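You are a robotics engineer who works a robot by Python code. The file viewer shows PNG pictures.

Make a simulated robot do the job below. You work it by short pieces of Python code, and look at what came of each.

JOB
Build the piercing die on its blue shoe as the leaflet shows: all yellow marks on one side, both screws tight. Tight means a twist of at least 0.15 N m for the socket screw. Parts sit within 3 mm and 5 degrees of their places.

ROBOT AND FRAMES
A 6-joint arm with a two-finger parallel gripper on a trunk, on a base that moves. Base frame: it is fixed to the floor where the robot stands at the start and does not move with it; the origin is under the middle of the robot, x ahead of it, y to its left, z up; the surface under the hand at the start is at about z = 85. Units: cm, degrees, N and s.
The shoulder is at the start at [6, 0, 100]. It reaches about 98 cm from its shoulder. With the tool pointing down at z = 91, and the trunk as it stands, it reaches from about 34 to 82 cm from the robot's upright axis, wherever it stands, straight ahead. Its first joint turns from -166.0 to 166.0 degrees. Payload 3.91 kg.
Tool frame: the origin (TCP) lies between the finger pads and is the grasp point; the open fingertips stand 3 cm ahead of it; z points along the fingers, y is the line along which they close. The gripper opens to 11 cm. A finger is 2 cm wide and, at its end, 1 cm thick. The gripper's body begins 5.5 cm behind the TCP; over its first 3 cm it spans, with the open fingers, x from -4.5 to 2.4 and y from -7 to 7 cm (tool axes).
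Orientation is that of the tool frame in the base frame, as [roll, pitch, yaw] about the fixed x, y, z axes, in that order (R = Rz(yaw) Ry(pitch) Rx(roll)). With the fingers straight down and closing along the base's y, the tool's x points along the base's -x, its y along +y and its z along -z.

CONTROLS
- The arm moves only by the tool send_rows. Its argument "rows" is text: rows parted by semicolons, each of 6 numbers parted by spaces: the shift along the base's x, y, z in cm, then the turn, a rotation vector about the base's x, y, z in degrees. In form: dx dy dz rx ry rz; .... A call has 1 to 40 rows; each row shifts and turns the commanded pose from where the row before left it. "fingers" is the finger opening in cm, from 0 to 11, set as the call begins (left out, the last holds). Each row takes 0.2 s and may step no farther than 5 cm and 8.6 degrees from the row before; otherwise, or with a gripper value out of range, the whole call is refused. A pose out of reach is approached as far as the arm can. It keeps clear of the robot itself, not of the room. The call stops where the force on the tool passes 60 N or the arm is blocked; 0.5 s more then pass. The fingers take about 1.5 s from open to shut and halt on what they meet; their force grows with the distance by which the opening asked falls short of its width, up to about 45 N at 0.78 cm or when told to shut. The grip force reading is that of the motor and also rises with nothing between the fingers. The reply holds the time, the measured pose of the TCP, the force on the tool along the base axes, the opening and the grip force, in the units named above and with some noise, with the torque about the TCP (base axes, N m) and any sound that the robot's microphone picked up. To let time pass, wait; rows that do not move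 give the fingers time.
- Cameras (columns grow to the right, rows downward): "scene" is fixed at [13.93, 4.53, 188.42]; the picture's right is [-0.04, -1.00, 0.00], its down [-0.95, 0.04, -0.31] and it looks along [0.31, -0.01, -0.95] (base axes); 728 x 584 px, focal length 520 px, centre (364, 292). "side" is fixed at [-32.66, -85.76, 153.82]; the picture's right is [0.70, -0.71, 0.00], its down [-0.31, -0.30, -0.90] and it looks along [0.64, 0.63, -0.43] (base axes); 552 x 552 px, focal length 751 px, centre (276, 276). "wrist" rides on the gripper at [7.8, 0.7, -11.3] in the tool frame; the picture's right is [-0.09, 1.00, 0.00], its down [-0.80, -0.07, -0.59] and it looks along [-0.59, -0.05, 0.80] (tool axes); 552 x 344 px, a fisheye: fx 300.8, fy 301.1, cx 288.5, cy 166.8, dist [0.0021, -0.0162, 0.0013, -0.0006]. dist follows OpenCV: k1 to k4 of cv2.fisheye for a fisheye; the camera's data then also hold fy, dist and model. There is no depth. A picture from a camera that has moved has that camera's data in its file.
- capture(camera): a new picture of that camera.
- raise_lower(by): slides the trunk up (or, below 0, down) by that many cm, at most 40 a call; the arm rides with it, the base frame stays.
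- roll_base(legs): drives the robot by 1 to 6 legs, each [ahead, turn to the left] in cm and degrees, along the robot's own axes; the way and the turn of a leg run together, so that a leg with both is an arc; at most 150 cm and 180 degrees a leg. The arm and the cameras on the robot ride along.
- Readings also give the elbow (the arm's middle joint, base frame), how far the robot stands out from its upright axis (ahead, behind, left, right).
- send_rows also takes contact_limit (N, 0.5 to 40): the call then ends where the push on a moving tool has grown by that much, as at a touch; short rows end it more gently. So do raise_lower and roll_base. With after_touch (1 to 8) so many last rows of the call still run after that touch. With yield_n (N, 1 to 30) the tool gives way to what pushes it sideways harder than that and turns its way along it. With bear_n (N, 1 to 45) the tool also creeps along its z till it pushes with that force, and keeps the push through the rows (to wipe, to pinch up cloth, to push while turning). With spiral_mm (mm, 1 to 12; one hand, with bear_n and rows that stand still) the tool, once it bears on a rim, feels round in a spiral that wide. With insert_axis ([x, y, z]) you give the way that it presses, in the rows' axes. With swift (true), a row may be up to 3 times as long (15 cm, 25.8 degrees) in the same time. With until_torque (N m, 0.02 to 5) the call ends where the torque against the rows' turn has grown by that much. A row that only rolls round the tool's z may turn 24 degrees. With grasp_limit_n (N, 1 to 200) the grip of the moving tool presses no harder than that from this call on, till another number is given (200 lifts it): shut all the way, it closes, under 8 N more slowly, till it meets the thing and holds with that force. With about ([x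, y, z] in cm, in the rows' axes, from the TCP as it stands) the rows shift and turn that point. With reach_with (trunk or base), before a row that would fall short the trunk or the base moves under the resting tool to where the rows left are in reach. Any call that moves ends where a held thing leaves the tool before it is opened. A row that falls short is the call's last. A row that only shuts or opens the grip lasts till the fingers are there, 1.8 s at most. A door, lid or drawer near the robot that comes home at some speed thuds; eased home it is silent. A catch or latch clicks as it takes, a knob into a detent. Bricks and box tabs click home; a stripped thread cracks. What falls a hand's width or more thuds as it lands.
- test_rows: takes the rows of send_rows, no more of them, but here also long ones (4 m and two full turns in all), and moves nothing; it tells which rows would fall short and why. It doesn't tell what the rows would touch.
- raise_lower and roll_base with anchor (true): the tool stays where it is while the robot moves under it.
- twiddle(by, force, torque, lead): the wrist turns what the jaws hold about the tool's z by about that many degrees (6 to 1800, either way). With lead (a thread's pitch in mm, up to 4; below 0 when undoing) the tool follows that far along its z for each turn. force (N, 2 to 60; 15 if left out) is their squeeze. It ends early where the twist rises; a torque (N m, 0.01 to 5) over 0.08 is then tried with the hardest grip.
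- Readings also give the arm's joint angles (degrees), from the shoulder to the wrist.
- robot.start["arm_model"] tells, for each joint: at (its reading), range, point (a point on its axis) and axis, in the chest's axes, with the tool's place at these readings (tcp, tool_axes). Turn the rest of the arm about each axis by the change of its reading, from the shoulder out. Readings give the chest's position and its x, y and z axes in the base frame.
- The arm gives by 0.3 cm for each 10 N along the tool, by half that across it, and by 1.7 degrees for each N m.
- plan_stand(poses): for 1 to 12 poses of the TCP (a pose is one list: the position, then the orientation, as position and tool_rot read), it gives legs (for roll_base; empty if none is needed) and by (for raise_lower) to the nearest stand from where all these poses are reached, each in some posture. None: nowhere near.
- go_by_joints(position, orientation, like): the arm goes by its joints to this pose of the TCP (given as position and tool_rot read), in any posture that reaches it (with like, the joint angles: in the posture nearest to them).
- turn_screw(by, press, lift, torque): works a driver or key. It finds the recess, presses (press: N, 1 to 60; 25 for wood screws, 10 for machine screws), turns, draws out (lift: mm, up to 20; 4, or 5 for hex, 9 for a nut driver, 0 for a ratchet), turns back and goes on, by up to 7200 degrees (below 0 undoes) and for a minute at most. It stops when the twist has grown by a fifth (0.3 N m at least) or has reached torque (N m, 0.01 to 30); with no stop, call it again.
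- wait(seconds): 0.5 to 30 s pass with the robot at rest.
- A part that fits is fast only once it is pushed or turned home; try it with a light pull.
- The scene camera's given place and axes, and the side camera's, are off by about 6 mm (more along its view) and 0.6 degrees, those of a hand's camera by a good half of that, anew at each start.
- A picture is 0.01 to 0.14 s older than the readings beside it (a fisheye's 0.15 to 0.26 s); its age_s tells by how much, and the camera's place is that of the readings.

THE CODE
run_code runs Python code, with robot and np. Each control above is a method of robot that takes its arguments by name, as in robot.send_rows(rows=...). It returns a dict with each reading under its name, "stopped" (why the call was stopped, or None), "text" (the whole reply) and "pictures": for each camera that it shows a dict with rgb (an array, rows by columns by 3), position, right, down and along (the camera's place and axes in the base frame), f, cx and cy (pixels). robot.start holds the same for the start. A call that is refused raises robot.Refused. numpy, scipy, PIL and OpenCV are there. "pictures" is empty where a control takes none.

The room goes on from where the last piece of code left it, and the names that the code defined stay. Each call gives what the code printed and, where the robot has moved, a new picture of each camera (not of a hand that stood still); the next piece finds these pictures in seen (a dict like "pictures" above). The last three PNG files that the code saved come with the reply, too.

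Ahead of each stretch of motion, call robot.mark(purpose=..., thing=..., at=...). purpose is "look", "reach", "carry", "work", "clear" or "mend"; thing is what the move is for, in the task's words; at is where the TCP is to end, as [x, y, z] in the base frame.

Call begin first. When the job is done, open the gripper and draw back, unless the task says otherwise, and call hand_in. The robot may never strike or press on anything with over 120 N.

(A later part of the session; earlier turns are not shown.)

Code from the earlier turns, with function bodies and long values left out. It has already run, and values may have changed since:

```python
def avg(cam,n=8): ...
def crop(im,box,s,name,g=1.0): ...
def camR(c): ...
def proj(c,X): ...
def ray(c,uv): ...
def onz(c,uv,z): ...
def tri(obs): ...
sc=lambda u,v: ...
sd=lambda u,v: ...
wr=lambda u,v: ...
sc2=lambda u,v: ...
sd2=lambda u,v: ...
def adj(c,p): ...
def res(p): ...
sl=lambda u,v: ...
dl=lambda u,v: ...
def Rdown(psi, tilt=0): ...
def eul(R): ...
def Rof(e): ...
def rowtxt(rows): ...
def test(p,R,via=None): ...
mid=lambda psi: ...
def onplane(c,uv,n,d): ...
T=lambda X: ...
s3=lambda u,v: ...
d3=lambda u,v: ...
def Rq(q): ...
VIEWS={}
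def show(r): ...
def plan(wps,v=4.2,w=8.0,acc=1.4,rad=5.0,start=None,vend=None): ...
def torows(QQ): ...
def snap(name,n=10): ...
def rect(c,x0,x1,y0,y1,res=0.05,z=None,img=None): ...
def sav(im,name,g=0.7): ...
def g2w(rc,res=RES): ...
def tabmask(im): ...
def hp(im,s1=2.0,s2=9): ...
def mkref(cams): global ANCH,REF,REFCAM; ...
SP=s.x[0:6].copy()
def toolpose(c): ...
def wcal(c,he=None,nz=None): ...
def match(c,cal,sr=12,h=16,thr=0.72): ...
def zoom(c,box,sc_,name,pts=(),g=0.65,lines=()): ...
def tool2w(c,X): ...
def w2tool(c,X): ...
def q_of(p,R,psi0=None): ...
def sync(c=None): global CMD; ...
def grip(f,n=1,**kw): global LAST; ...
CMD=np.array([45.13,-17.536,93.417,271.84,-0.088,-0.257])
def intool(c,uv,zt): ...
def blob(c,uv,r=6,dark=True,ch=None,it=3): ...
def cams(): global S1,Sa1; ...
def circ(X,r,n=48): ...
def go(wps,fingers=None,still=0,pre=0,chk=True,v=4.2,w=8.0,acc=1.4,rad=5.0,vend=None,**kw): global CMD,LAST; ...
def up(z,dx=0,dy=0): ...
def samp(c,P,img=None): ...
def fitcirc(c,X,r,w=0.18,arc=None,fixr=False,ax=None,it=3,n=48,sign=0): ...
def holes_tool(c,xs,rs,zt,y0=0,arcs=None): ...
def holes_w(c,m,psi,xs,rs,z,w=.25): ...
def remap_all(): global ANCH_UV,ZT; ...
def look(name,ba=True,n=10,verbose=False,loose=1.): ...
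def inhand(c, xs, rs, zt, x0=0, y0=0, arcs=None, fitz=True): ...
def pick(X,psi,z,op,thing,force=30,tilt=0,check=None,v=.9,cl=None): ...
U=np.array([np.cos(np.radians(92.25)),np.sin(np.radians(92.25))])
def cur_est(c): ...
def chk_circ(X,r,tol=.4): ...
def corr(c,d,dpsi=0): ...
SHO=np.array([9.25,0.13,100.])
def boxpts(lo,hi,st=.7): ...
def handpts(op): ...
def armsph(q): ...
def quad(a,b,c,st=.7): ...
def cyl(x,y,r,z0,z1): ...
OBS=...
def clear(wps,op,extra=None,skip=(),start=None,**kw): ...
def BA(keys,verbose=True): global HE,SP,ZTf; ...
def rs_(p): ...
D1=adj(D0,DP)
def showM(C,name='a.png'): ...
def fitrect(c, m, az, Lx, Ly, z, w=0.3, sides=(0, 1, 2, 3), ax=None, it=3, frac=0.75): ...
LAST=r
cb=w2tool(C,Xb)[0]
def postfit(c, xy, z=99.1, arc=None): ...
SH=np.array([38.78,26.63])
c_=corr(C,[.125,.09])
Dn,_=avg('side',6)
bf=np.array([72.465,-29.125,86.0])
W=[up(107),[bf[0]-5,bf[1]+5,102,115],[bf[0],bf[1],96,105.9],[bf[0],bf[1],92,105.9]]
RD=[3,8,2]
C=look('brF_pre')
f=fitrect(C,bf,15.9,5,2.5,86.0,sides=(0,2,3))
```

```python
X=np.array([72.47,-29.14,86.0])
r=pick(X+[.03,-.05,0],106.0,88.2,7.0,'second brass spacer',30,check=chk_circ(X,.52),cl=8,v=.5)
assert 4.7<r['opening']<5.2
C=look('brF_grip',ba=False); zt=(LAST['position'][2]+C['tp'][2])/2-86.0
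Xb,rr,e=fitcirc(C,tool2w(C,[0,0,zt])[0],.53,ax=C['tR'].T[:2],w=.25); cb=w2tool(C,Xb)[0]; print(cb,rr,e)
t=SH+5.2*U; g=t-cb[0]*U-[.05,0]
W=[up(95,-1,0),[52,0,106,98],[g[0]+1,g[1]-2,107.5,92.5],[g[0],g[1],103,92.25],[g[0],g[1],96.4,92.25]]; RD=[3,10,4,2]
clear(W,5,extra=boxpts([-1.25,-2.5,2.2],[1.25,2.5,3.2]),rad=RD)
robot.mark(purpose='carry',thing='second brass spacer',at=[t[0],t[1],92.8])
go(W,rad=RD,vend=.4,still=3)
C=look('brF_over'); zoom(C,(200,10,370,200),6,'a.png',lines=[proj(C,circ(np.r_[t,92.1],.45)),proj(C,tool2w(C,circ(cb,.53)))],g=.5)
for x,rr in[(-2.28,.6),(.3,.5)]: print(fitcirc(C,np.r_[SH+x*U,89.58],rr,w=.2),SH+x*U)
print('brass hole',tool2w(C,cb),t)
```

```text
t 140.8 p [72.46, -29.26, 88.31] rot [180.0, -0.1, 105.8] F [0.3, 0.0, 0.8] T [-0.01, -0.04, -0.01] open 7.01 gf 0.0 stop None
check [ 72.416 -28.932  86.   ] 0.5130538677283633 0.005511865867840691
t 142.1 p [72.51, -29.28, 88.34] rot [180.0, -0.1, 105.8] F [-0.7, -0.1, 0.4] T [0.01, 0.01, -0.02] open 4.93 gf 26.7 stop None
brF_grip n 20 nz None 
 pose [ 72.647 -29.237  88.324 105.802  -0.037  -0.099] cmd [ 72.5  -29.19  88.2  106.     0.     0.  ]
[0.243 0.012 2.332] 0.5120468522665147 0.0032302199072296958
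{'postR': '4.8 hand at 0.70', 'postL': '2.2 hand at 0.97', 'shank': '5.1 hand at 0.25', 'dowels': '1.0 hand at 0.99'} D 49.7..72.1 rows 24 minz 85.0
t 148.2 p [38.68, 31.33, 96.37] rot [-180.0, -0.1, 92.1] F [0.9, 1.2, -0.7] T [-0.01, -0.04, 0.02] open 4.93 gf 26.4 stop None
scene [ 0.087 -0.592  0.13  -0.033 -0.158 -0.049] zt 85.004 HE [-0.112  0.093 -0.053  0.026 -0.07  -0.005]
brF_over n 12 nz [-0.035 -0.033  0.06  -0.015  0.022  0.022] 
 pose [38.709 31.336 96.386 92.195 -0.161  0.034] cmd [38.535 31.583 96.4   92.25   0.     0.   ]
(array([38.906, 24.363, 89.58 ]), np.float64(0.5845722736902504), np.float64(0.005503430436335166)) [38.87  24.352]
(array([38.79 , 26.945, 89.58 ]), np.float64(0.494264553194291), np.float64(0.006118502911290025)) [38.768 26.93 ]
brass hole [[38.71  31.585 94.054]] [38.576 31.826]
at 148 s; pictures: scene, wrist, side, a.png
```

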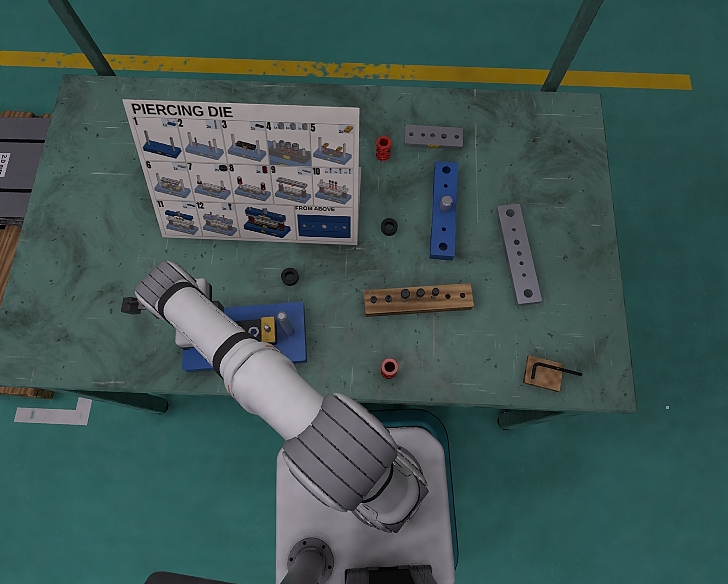

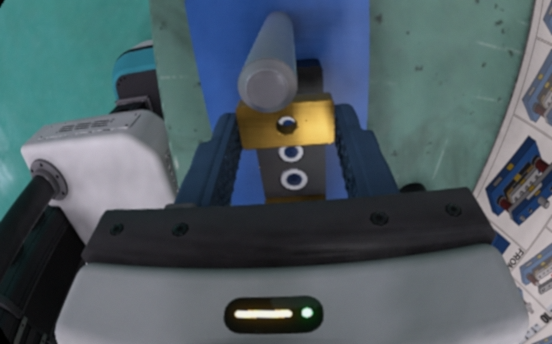

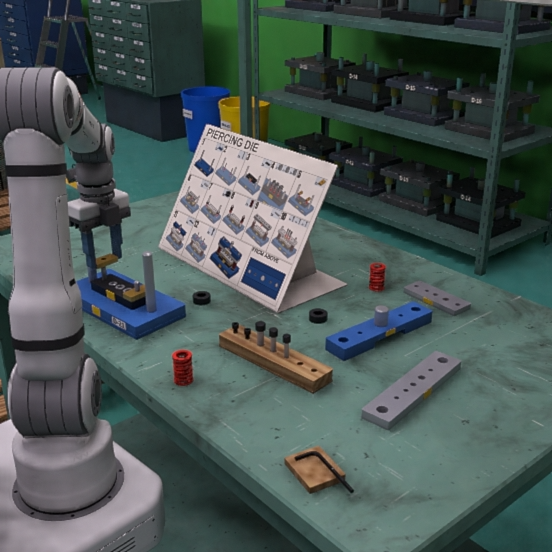

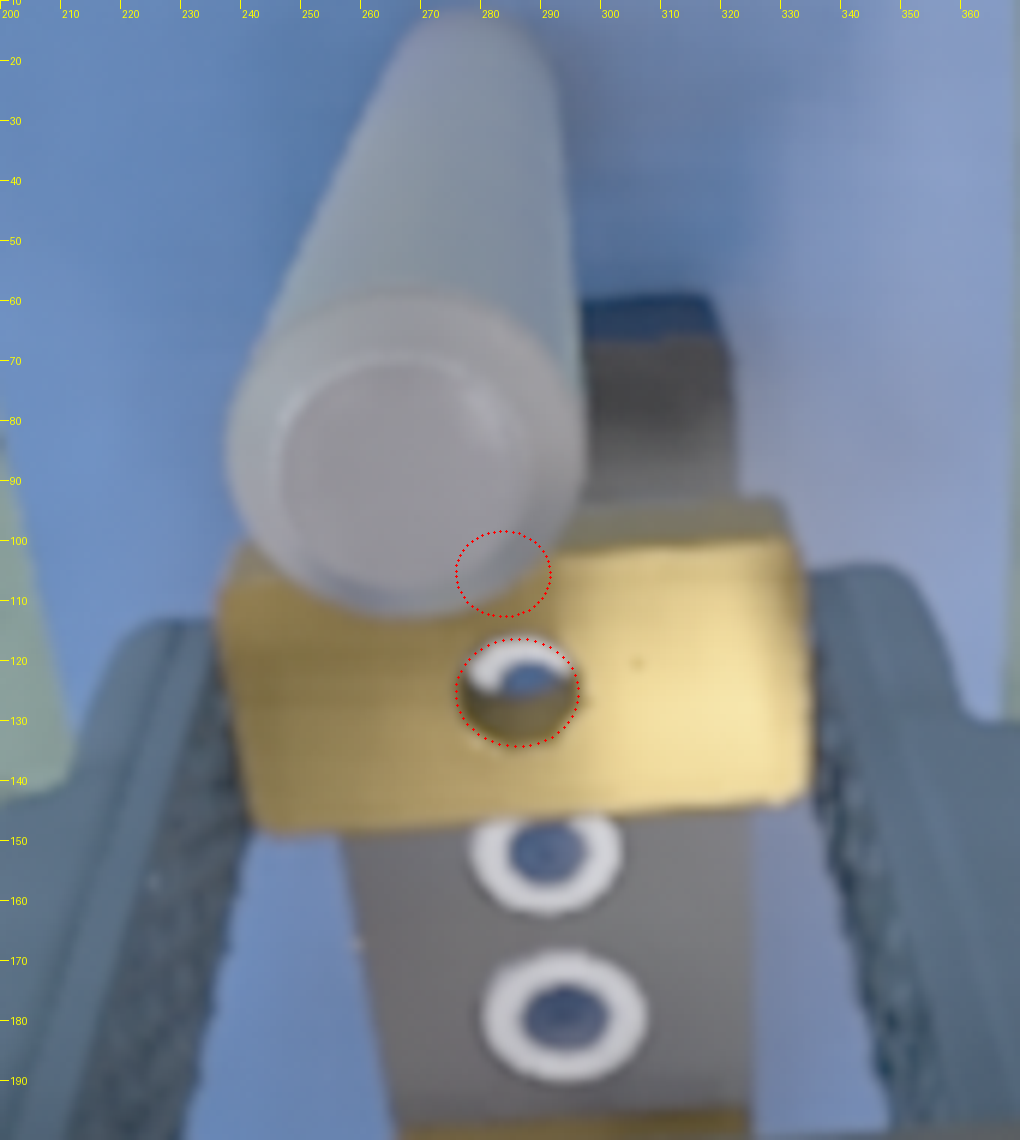

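```python
def corr(c,d,k=.5):
    q=cur_est(c); err=q[:2]-CMD[:2]; want=q[:2]+np.array(d[:2]); c_=want-(k*err+[.02,0]); print('err',err,'want',want,'cmd',c_); return c_
c_=corr(C,[-.12,.235])
r=go([[c_[0],c_[1],95.95,92.3],[c_[0],c_[1],92.4,92.3]],v=.35,acc=.3,rad=.1,contact_limit=9)
C=look('brF_in',ba=False)
```

```text
err [ 0.162 -0.25 ] want [38.578 31.568] cmd [38.476 31.693]
t 151.3 p [38.54, 31.61, 92.95] rot [179.9, -0.1, 92.1] F [0.6, 0.4, 1.6] T [-0.05, -0.01, 0.01] open 4.93 gf 25.4 stop stopped in row 13: the force on the tool changed by as much as was asked; the commanded pose now lies on the row's line, as far along as the tool got
brF_in n 11 nz None 
 pose [38.462 31.618 92.976 92.247 -0.02  -0.072] cmd [38.476 31.693 92.95  92.3    0.     0.   ]
at 151 s; pictures: scene, wrist, side
```

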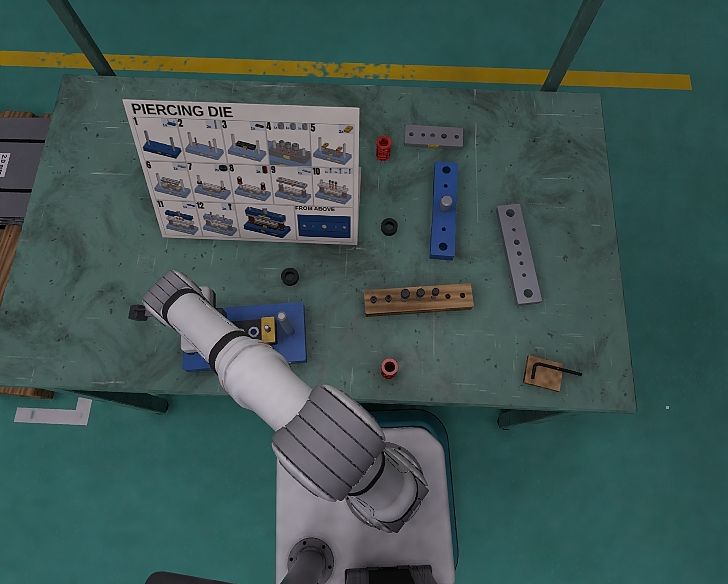

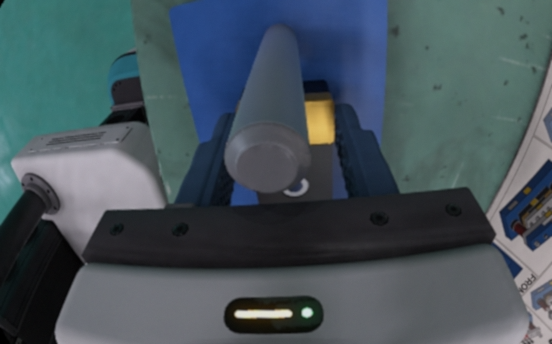

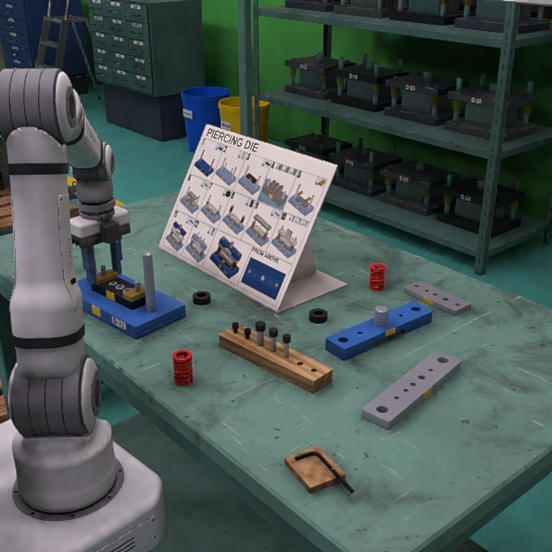

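```python
robot.mark(purpose='clear',thing='second brass spacer',at=[38.5,31.6,106])
grip(7.0)
r=robot.raise_lower(by=13); LAST=r; show(r); CMD[2]+=13; SHO[2]+=13
Sn,_=avg('scene',8); Sn1=adj(Sn,SP)
STR=([5.2,2.5,.3,-2.28,-5.2],[.5,.43,.53,.63,.5])
sm,spsi=holes_w(Sn1,[84.185,-15.15],83.7,*STR,86.2); print(fitrect(Sn1,sm,spsi,13,5,86.2,sides=(0,2,3)))
for roll in(0,-1.5,-3):
    rows=torows(plan([[60,-5,104,85],[sm[0]-1,sm[1],93,spsi,0,roll],[sm[0]+.05*roll,sm[1],88.3,spsi,0,roll]]))
    print(roll,robot.test_rows(rows=rowtxt(rows))['text'])
```

```text
t 152.1 p [38.54, 31.61, 92.92] rot [179.9, -0.1, 92.1] F [0.2, -0.2, 0.1] T [-0.01, 0.01, 0.02] open 7.05 gf 0.1 stop None
t 154.3 p [38.44, 31.5, 105.95] rot [179.9, -0.1, 92.1] F [-0.8, 0.3, -0.2] T [-0.03, -0.02, 0.02] open 7.05 gf 0.1 stop None
hole 5.2 [84.782 -9.986 86.2  ] 0.494 0.0095
hole 2.5 [ 84.499 -12.699  86.2  ] 0.438 0.0073
hole 0.3 [ 84.275 -14.881  86.2  ] 0.531 0.0069
hole -2.28 [ 83.961 -17.472  86.2  ] 0.645 0.0168
hole -5.2 [ 83.635 -20.373  86.2  ] 0.489 0.0066
mid [ 84.219 -15.186  86.2  ] psi 83.66791062007968 scale 1.0048355669196163
(array([ 84.241, -15.189,  86.2  ]), np.float64(83.69092831251118), np.float64(13.241953340708116), np.float64(5.000000007644095), np.float64(0.008776225994990183))
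0 every row is in reach
-1.5 every row is in reach
-3 every row is in reach
at 154 s; pictures: scene, wrist, side
```

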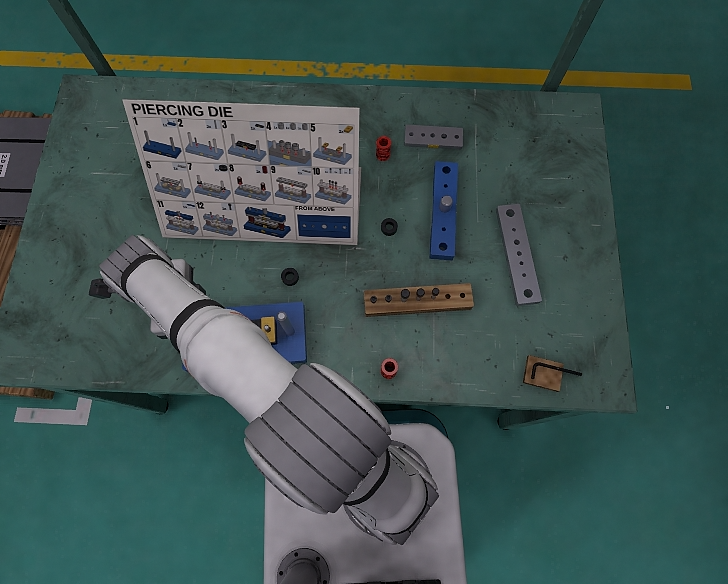

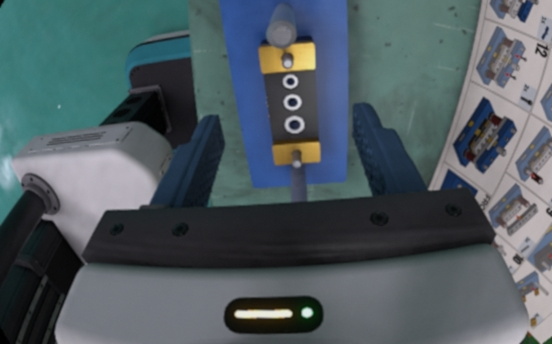

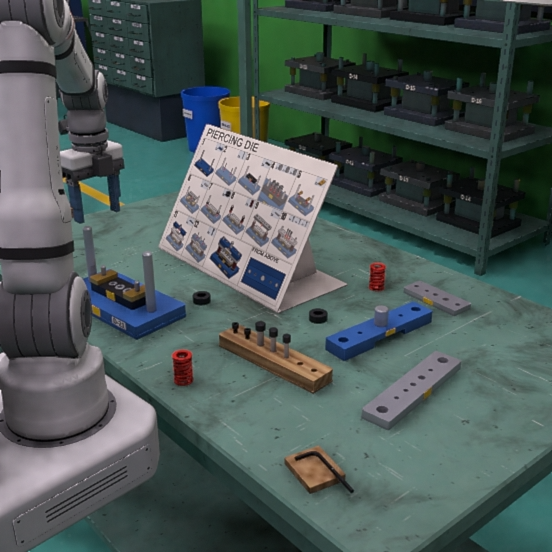

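```python
C=look('brass_done',loose=2); zoom(C,(220,0,360,200),6,'b.png')
for x in(5.2,-5.2): print(fitrect(C,SH+x*U,2.25,5,2.5,90.58,sides=(0,2),w=.2))
W=[[58,-14,105,86],[sm[0]-2,sm[1],96,spsi,0,-1.5],[sm[0]-.08,sm[1],91.5,spsi,0,-1.5]]; RD=[14,4]
clear(W,7,rad=RD)
robot.mark(purpose='reach',thing='stripper plate',at=[sm[0],sm[1],88.25])
go(W,rad=RD,vend=.5,still=3)
C=look('str_pre'); m,psi=holes_w(C,sm,spsi,*STR,86.2); zoom(C,(180,0,400,220),5,'a.png')
```

```text
scene [ 0.077 -0.586  0.123 -0.037 -0.163 -0.047] zt 85.004 HE [-0.111  0.094 -0.051  0.027 -0.07  -0.006]
brass_done n 15 nz [-0.056 -0.027  0.008 -0.041  0.013  0.04 ] 
 pose [ 38.49   31.677 105.821  92.238  -0.009  -0.011] cmd [ 38.476  31.693 105.95   92.3     0.      0.   ]
(array([38.237, 44.408, 90.58 ]), np.float64(-2.396204717332325), np.float64(5.169101537705477), np.float64(2.5), np.float64(0.002627409666197228))
(array([35.78 , 53.235, 90.58 ]), np.float64(4.802283038465852), np.float64(4.903738191025038), np.float64(2.5), np.float64(0.008883587890025038))
{'postR': '3.5 hand at 0.24', 'postL': '5.4 hand at 0.00'} D 44.6..76.2 rows 22 minz 88.4
t 159.8 p [83.94, -15.35, 91.34] rot [178.6, -0.2, 83.6] F [0.2, 0.2, 0.0] T [0.01, 0.0, 0.0] open 7.05 gf 0.1 stop None
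scene [ 0.086 -0.588  0.119 -0.034 -0.158 -0.053] zt 85.004 HE [-0.112  0.097 -0.051  0.03  -0.069  0.001]
str_pre n 9 nz [ 0.072  0.019  0.025  0.011  0.014 -0.006] 
 pose [ 84.043 -15.265  91.394  83.635  -0.134  -1.316] cmd [ 84.139 -15.186  91.5    83.668   0.     -1.5  ]
hole 5.2 [ 84.796 -10.007  86.2  ] 0.502 0.0018
hole 2.5 [ 84.487 -12.693  86.2  ] 0.444 0.0035
hole 0.3 [ 84.234 -14.885  86.2  ] 0.547 0.0029
hole -2.28 [ 83.939 -17.468  86.2  ] 0.644 0.0037
hole -5.2 [ 83.603 -20.345  86.2  ] 0.497 0.0056
mid [ 84.2   -15.183  86.2  ] psi 83.4242698711389 scale 1.0014979216407558
at 160 s; pictures: scene, wrist, side, b.png, a.png
```

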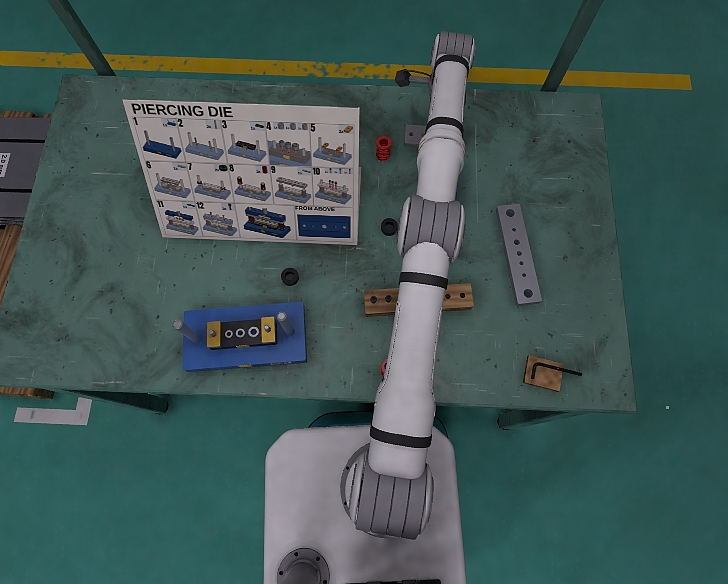

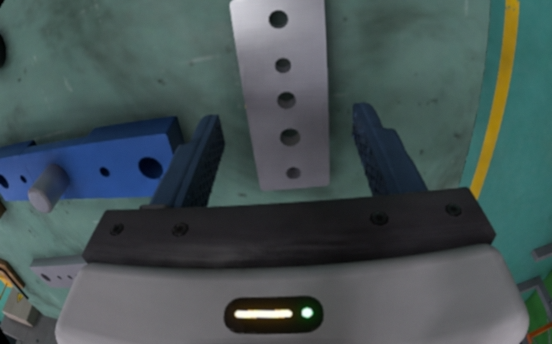

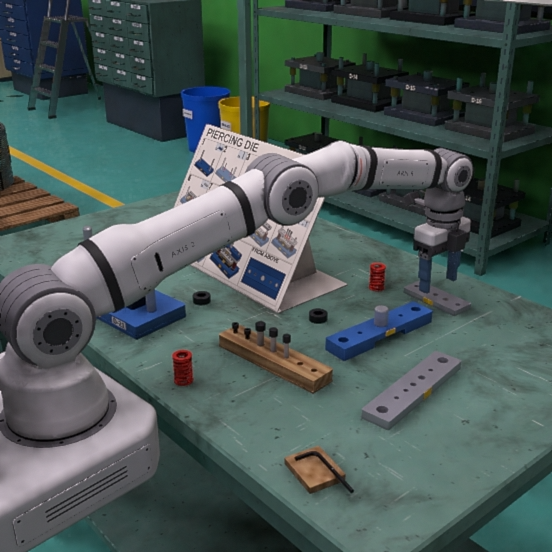

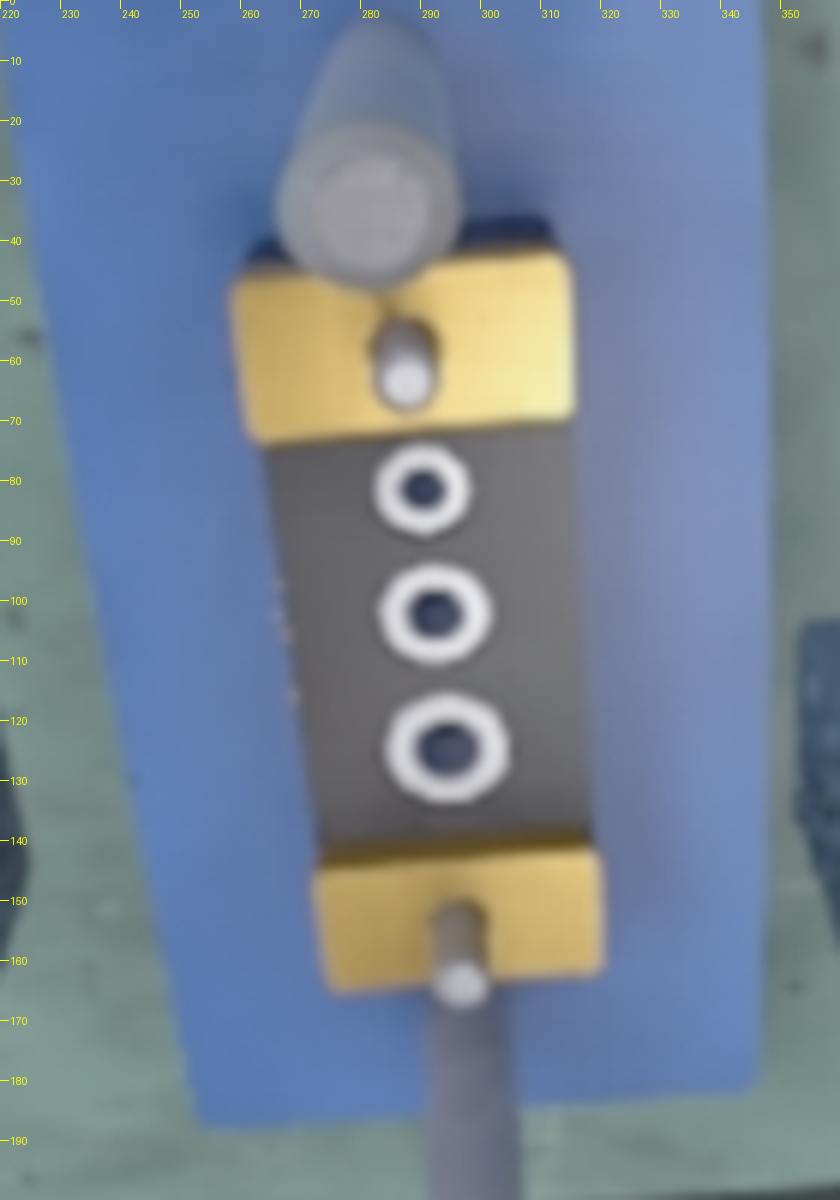

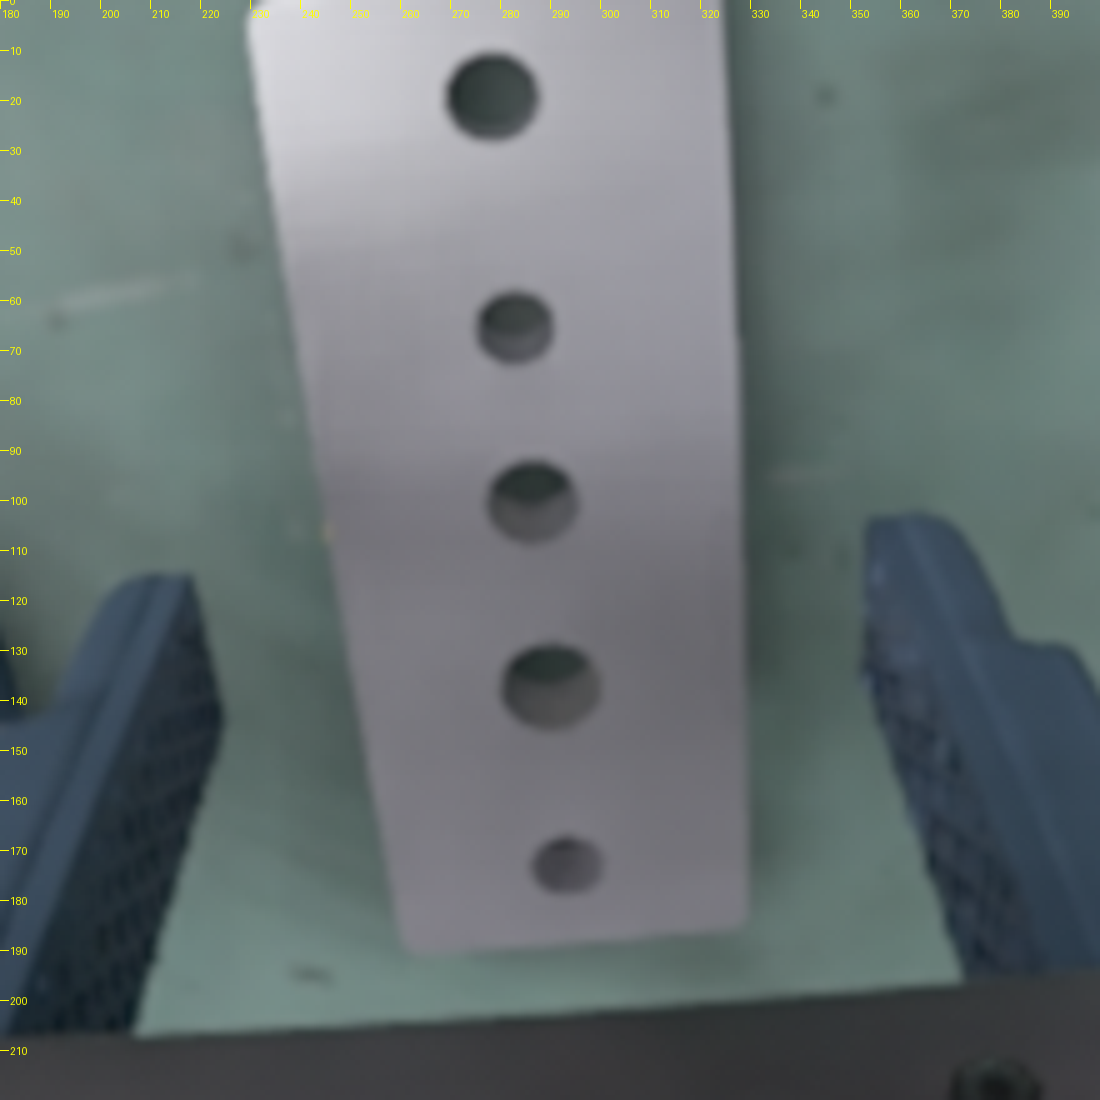

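```python
robot.mark(purpose='reach',thing='stripper plate',at=[84.15,-15.18,88.3])
r=go([[84.2,-15.13,88.35,83.5,0,-1.5]],v=.5,acc=.8,vend=.5,contact_limit=8)
assert not r['stopped'] and abs(r['position'][2]-88.3)<.3
c=wcal(snap('_tmp',4)); VIEWS.pop('_tmp'); assert chk_circ(np.array([84.234,-14.885,86.2]),.545)(c)
r=grip(0,grasp_limit_n=200); assert 4.7<r['opening']<5.2
C=look('str_grip',ba=False); STR=([5.2,2.5,.3,-2.28,-5.2],[.5,.44,.545,.645,.5])
cen,yaw=inhand(C,STR[0][:4],STR[1][:4],2.1)
g=SH-cen[0]*U-[.08,0]
W=[[83.4,-15.1,93,83.5,0,-1],[58,-12,104,88],[g[0]+2,g[1]-4,109,92],[g[0],g[1],105,92.25],[g[0],g[1],96.5,92.25]]; RD=[3,14,4,2]
clear(W,5,extra=boxpts([-6.5,-2.5,2.1],[6.5,2.5,3.3]),rad=RD)
robot.mark(purpose='carry',thing='stripper plate',at=[SH[0],SH[1],93.9])
go(W,rad=RD,v=3.8,acc=1.1,vend=.4,still=3)
C=look('str_over'); cen2,yaw2=inhand(C,STR[0][1:4],STR[1][1:4],cen[2],cen[0],cen[1],fitz=False)
zoom(C,(180,0,400,220),5,'a.png',lines=[proj(C,circ(np.r_[SH+x*U,92.2],.35)) for x in(5.2,-5.2)],g=.6)
```

```text
t 162.1 p [84.19, -15.18, 88.27] rot [178.6, -0.2, 83.6] F [-0.4, 0.3, -0.2] T [0.0, 0.0, 0.01] open 7.05 gf 0.0 stop None
check [ 84.282 -14.901  86.2  ] 0.5529533318915284 0.003180840638927738
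t 163.9 p [84.16, -15.18, 88.24] rot [178.6, -0.1, 83.6] F [0.5, -0.1, -2.6] T [-0.12, 0.07, 0.03] open 4.99 gf 44.9 stop None
str_grip n 7 nz None 
 pose [ 84.229 -15.181  88.239  83.673  -0.07   -1.153] cmd [ 84.2  -15.13  88.35  83.5    0.    -1.5 ]
[[ 5.185  0.035  2.021  0.506  0.002]
 [ 2.495  0.028  2.021  0.449  0.003]
 [ 0.299  0.028  2.021  0.549  0.004]
 [-2.296  0.025  2.021  0.644  0.004]]
centre -0.009 0.027 top z 2.021 yaw -0.07
{'leaflet': '5.2 hand at 0.29', 'postR': '1.9 hand at 0.97', 'postL': '1.9 hand at 0.97', 'sprF': '3.3 hand at 0.11', 'shank': '4.9 hand at 0.24', 'dowels': '1.0 hand at 0.99'} D 41.4..76.1 rows 23 minz 85.0
t 170.4 p [38.7, 26.69, 96.58] rot [-179.8, 0.2, 91.9] F [-0.3, 0.4, -5.4] T [-0.02, 0.0, -0.01] open 4.99 gf 44.5 stop None
scene [ 0.081 -0.593  0.12  -0.032 -0.159 -0.052] zt 85.004 HE [-0.111  0.099 -0.053  0.028 -0.068  0.   ]
str_over n 7 nz [ 0.094  0.006  0.037 -0.011 -0.015  0.041] 
 pose [38.591 26.688 96.641 91.927  0.027  0.194] cmd [38.7   26.639 96.5   92.25   0.     0.   ]
[[ 2.504  0.029  2.021  0.45   0.003]
 [ 0.311  0.029  2.021  0.549  0.004]
 [-2.284  0.023  2.021  0.636  0.004]]
centre 0.003 0.027 top z 2.021 yaw -0.07
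at 170 s; pictures: scene, wrist, side, a.png
```

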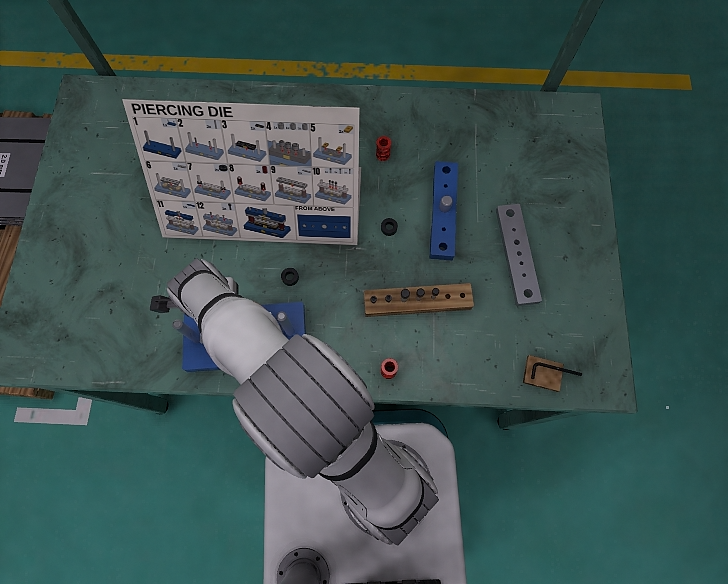

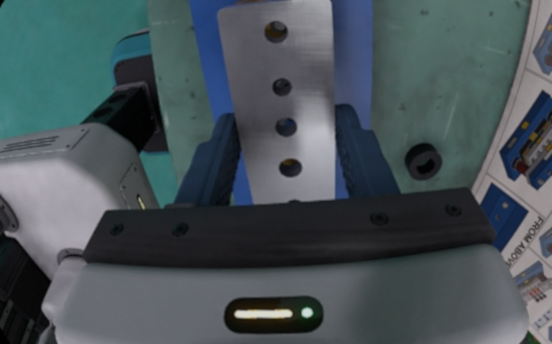

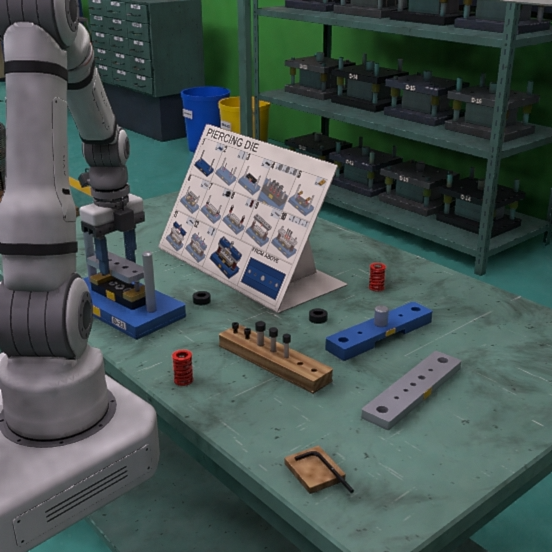

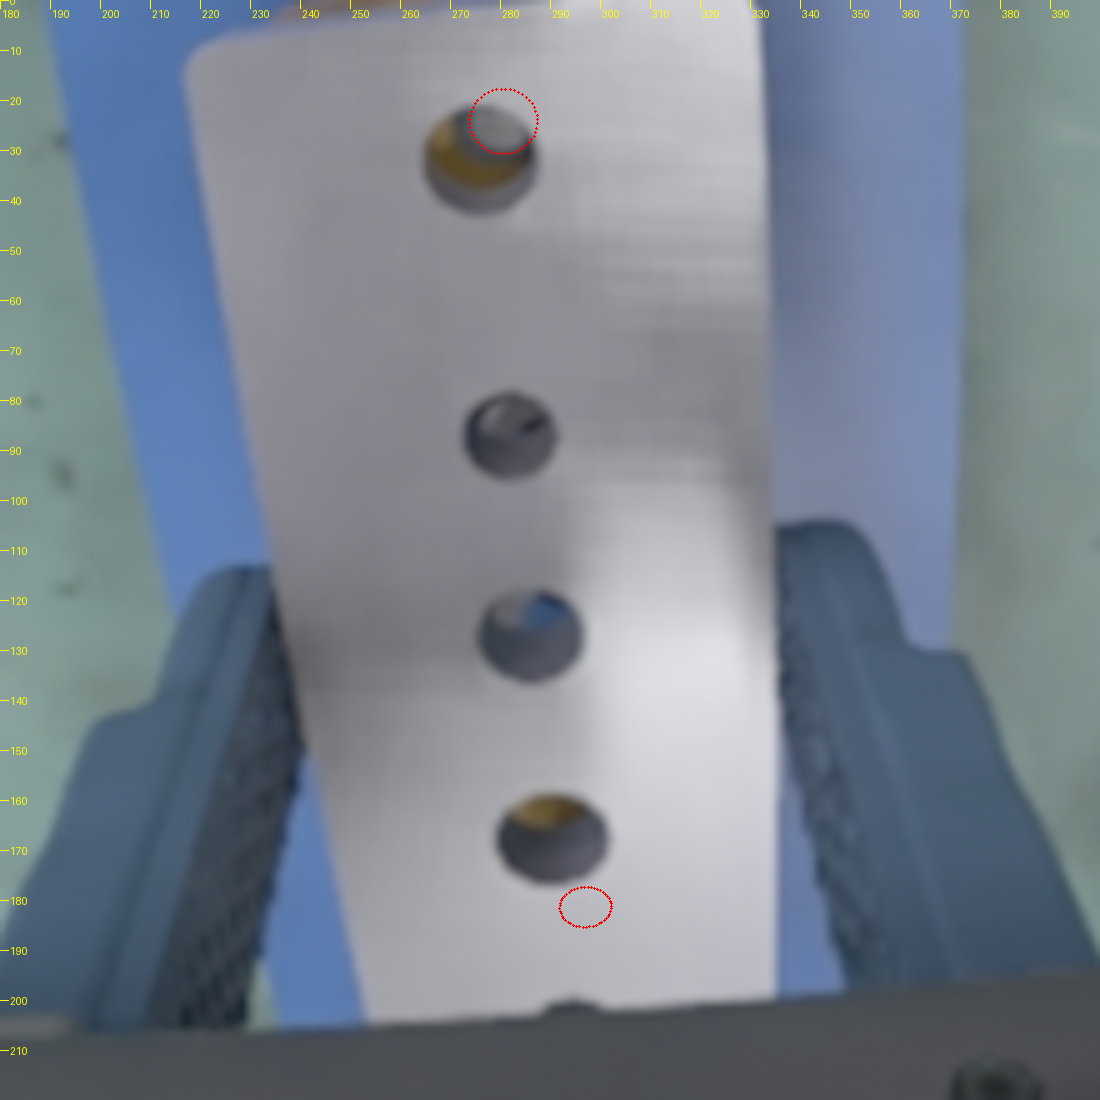

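```python
c_=corr(C,[.12,-.06])
r=go([[c_[0],c_[1],95.9,92.45],[c_[0],c_[1],93.2,92.45]],v=.35,acc=.3,rad=.1,contact_limit=7)
C=look('str_in',ba=False)
Dn,_=avg('side',6); zoom(Dn,(85,235,175,320),12,'b.png')
```

```text
err [-0.065  0.049] want [38.755 26.629] cmd [38.767 26.604]
t 173.1 p [38.79, 26.62, 93.95] rot [-179.9, 0.1, 92.4] F [-0.5, -0.3, -4.7] T [-0.03, -0.03, 0.01] open 4.99 gf 44.6 stop stopped in row 11: the force on the tool changed by as much as was asked; the commanded pose now lies on the row's line, as far along as the tool got
str_in n 8 nz None 
 pose [38.834 26.7   93.866 92.561  0.104  0.14 ] cmd [38.767 26.604 93.95  92.45   0.     0.   ]
at 173 s; pictures: scene, wrist, side, b.png
```

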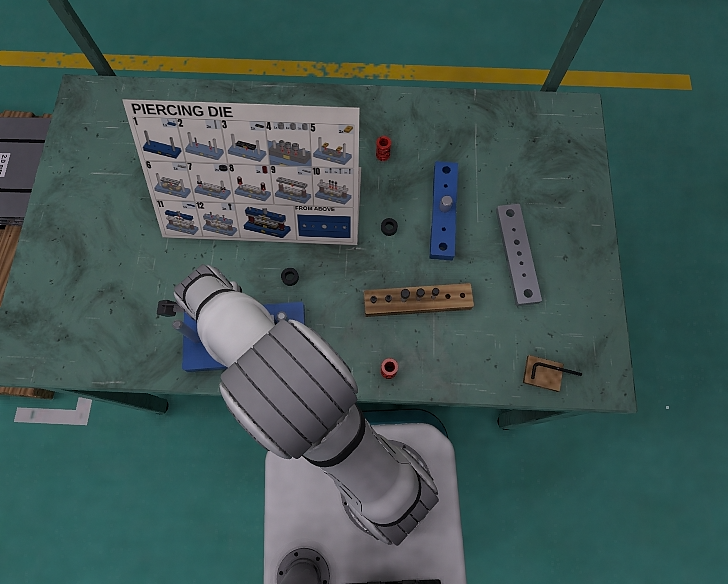

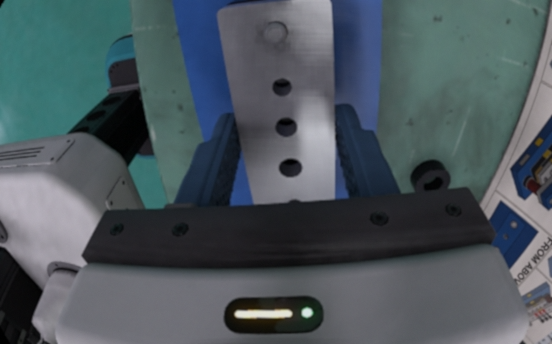

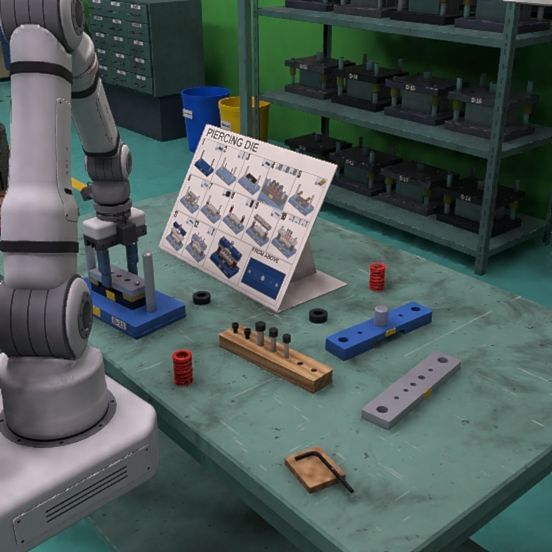

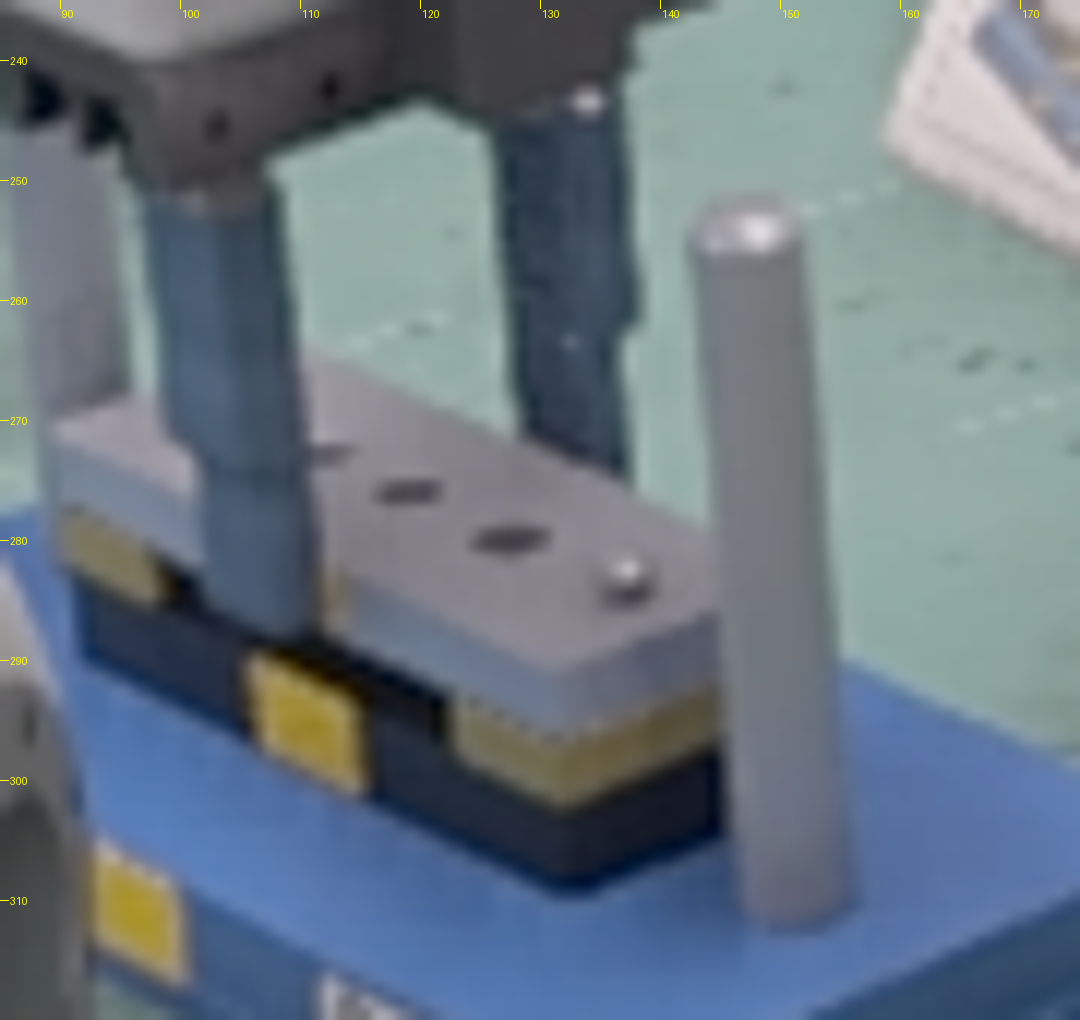

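```python
robot.mark(purpose='clear',thing='stripper plate',at=[38.8,26.6,104])
grip(6.4)
C=look('str_rel'); print(holes_w(C,SH,92.25,STR[0][1:4],STR[1][1:4],91.78))
OBS['dowels']=np.array([np.r_[SH+a*U+b*np.array([U[1],-U[0]]),z] for a in np.linspace(-6.5,6.5,27) for b in np.linspace(-2.5,2.5,11) for z in(88.5,89.5,90.5,91.8)])
OBS['top']=np.array([np.r_[np.array([65.28,-15.72])+a*np.array([.992,-.128])+b*np.array([.128,.992]),87.5] for a in np.linspace(-11.5,11.5,40) for b in np.linspace(-2.5,2.5,9)])
def ev(psi): return np.array([np.cos(np.radians(psi)),np.sin(np.radians(psi))])
cr=np.array([61.9,-3.63,86.5]); g=cr[:2]-1.1*ev(92)
W=[up(107),[55,0,104,92,-20],[g[0],g[1],97,92,-30],[g[0],g[1],92,92,-30]]; RD=[3.5,10,2]
clear(W,6.4,rad=RD); clear([[g[0],g[1],88.35,92,-30]],5.4,start=np.r_[W[-1],0])
robot.mark(purpose='reach',thing='first black collar',at=[g[0],g[1],88.35])
go(W,rad=RD,vend=.5,still=3)
C=look('cR_pre'); print(fitcirc(C,cr,.88,w=.25),fitcirc(C,cr,1.7,w=.25)); zoom(C,(200,70,370,220),6,'a.png',lines=[proj(C,circ(cr,.88)),proj(C,circ(cr,1.7))],g=.5)
```

```text
t 174.3 p [38.76, 26.54, 93.92] rot [-179.9, 0.1, 92.4] F [-0.5, -1.0, -0.3] T [-0.03, 0.03, -0.01] open 6.4 gf 0.0 stop None
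scene [ 0.087 -0.585  0.125 -0.032 -0.157 -0.06 ] zt 85.004 HE [-0.115  0.099 -0.055  0.03  -0.068  0.008]
str_rel n 8 nz [-0.081 -0.087 -0.015 -0.012  0.027  0.004] 
 pose [38.743 26.573 93.882 92.454  0.118  0.192] cmd [38.767 26.604 93.95  92.45   0.     0.   ]
hole 2.5 [38.709 29.098 91.78 ] 0.446 0.0022
hole 0.3 [38.799 26.895 91.78 ] 0.546 0.0024
hole -2.28 [38.914 24.296 91.78 ] 0.637 0.0044
mid [38.815 26.589 91.78 ] psi 92.45249748930314 scale 1.0056551011089194
(array([38.815, 26.589, 91.78 ]), np.float64(92.45249748930314))
{'leaflet': '3.7 hand at 0.77', 'postR': '3.7 hand at 0.40', 'postL': '5.2 hand at 0.00', 'shank': '5.3 hand at 0.98', 'dowels': '0.7 hand at 0.06'} D 40.8..55.7 rows 17 minz 88.9
{'leaflet': '4.9 hand at 0.92', 'shank': '3.3 hand at 0.92', 'top': '3.5 hand at 0.92'} D 55.2..55.4 rows 4 minz 85.3
t 179.0 p [62.02, -4.67, 91.83] rot [-179.7, -29.8, 92.0] F [-0.1, -0.3, -1.3] T [0.01, 0.03, -0.01] open 6.4 gf 0.1 stop None
scene [ 0.1   -0.583  0.132 -0.034 -0.15  -0.059] zt 85.005 HE [-0.118  0.099 -0.058  0.03  -0.058  0.006]
cR_pre n 30 nz [-0.028 -0.023  0.022  0.059 -0.003  0.005] 
 pose [ 62.053  -4.642  91.829  92.121 -29.845   0.161] cmd [ 61.938  -4.729  92.     92.    -30.      0.   ]
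(array([61.922, -3.634, 86.5  ]), np.float64(1.0183271765295479), np.float64(0.003686107264831789)) (array([61.917, -3.644, 86.5  ]), np.float64(1.8198362637442738), np.float64(0.006873696149838793))
at 179 s; pictures: scene, wrist, side, a.png
```

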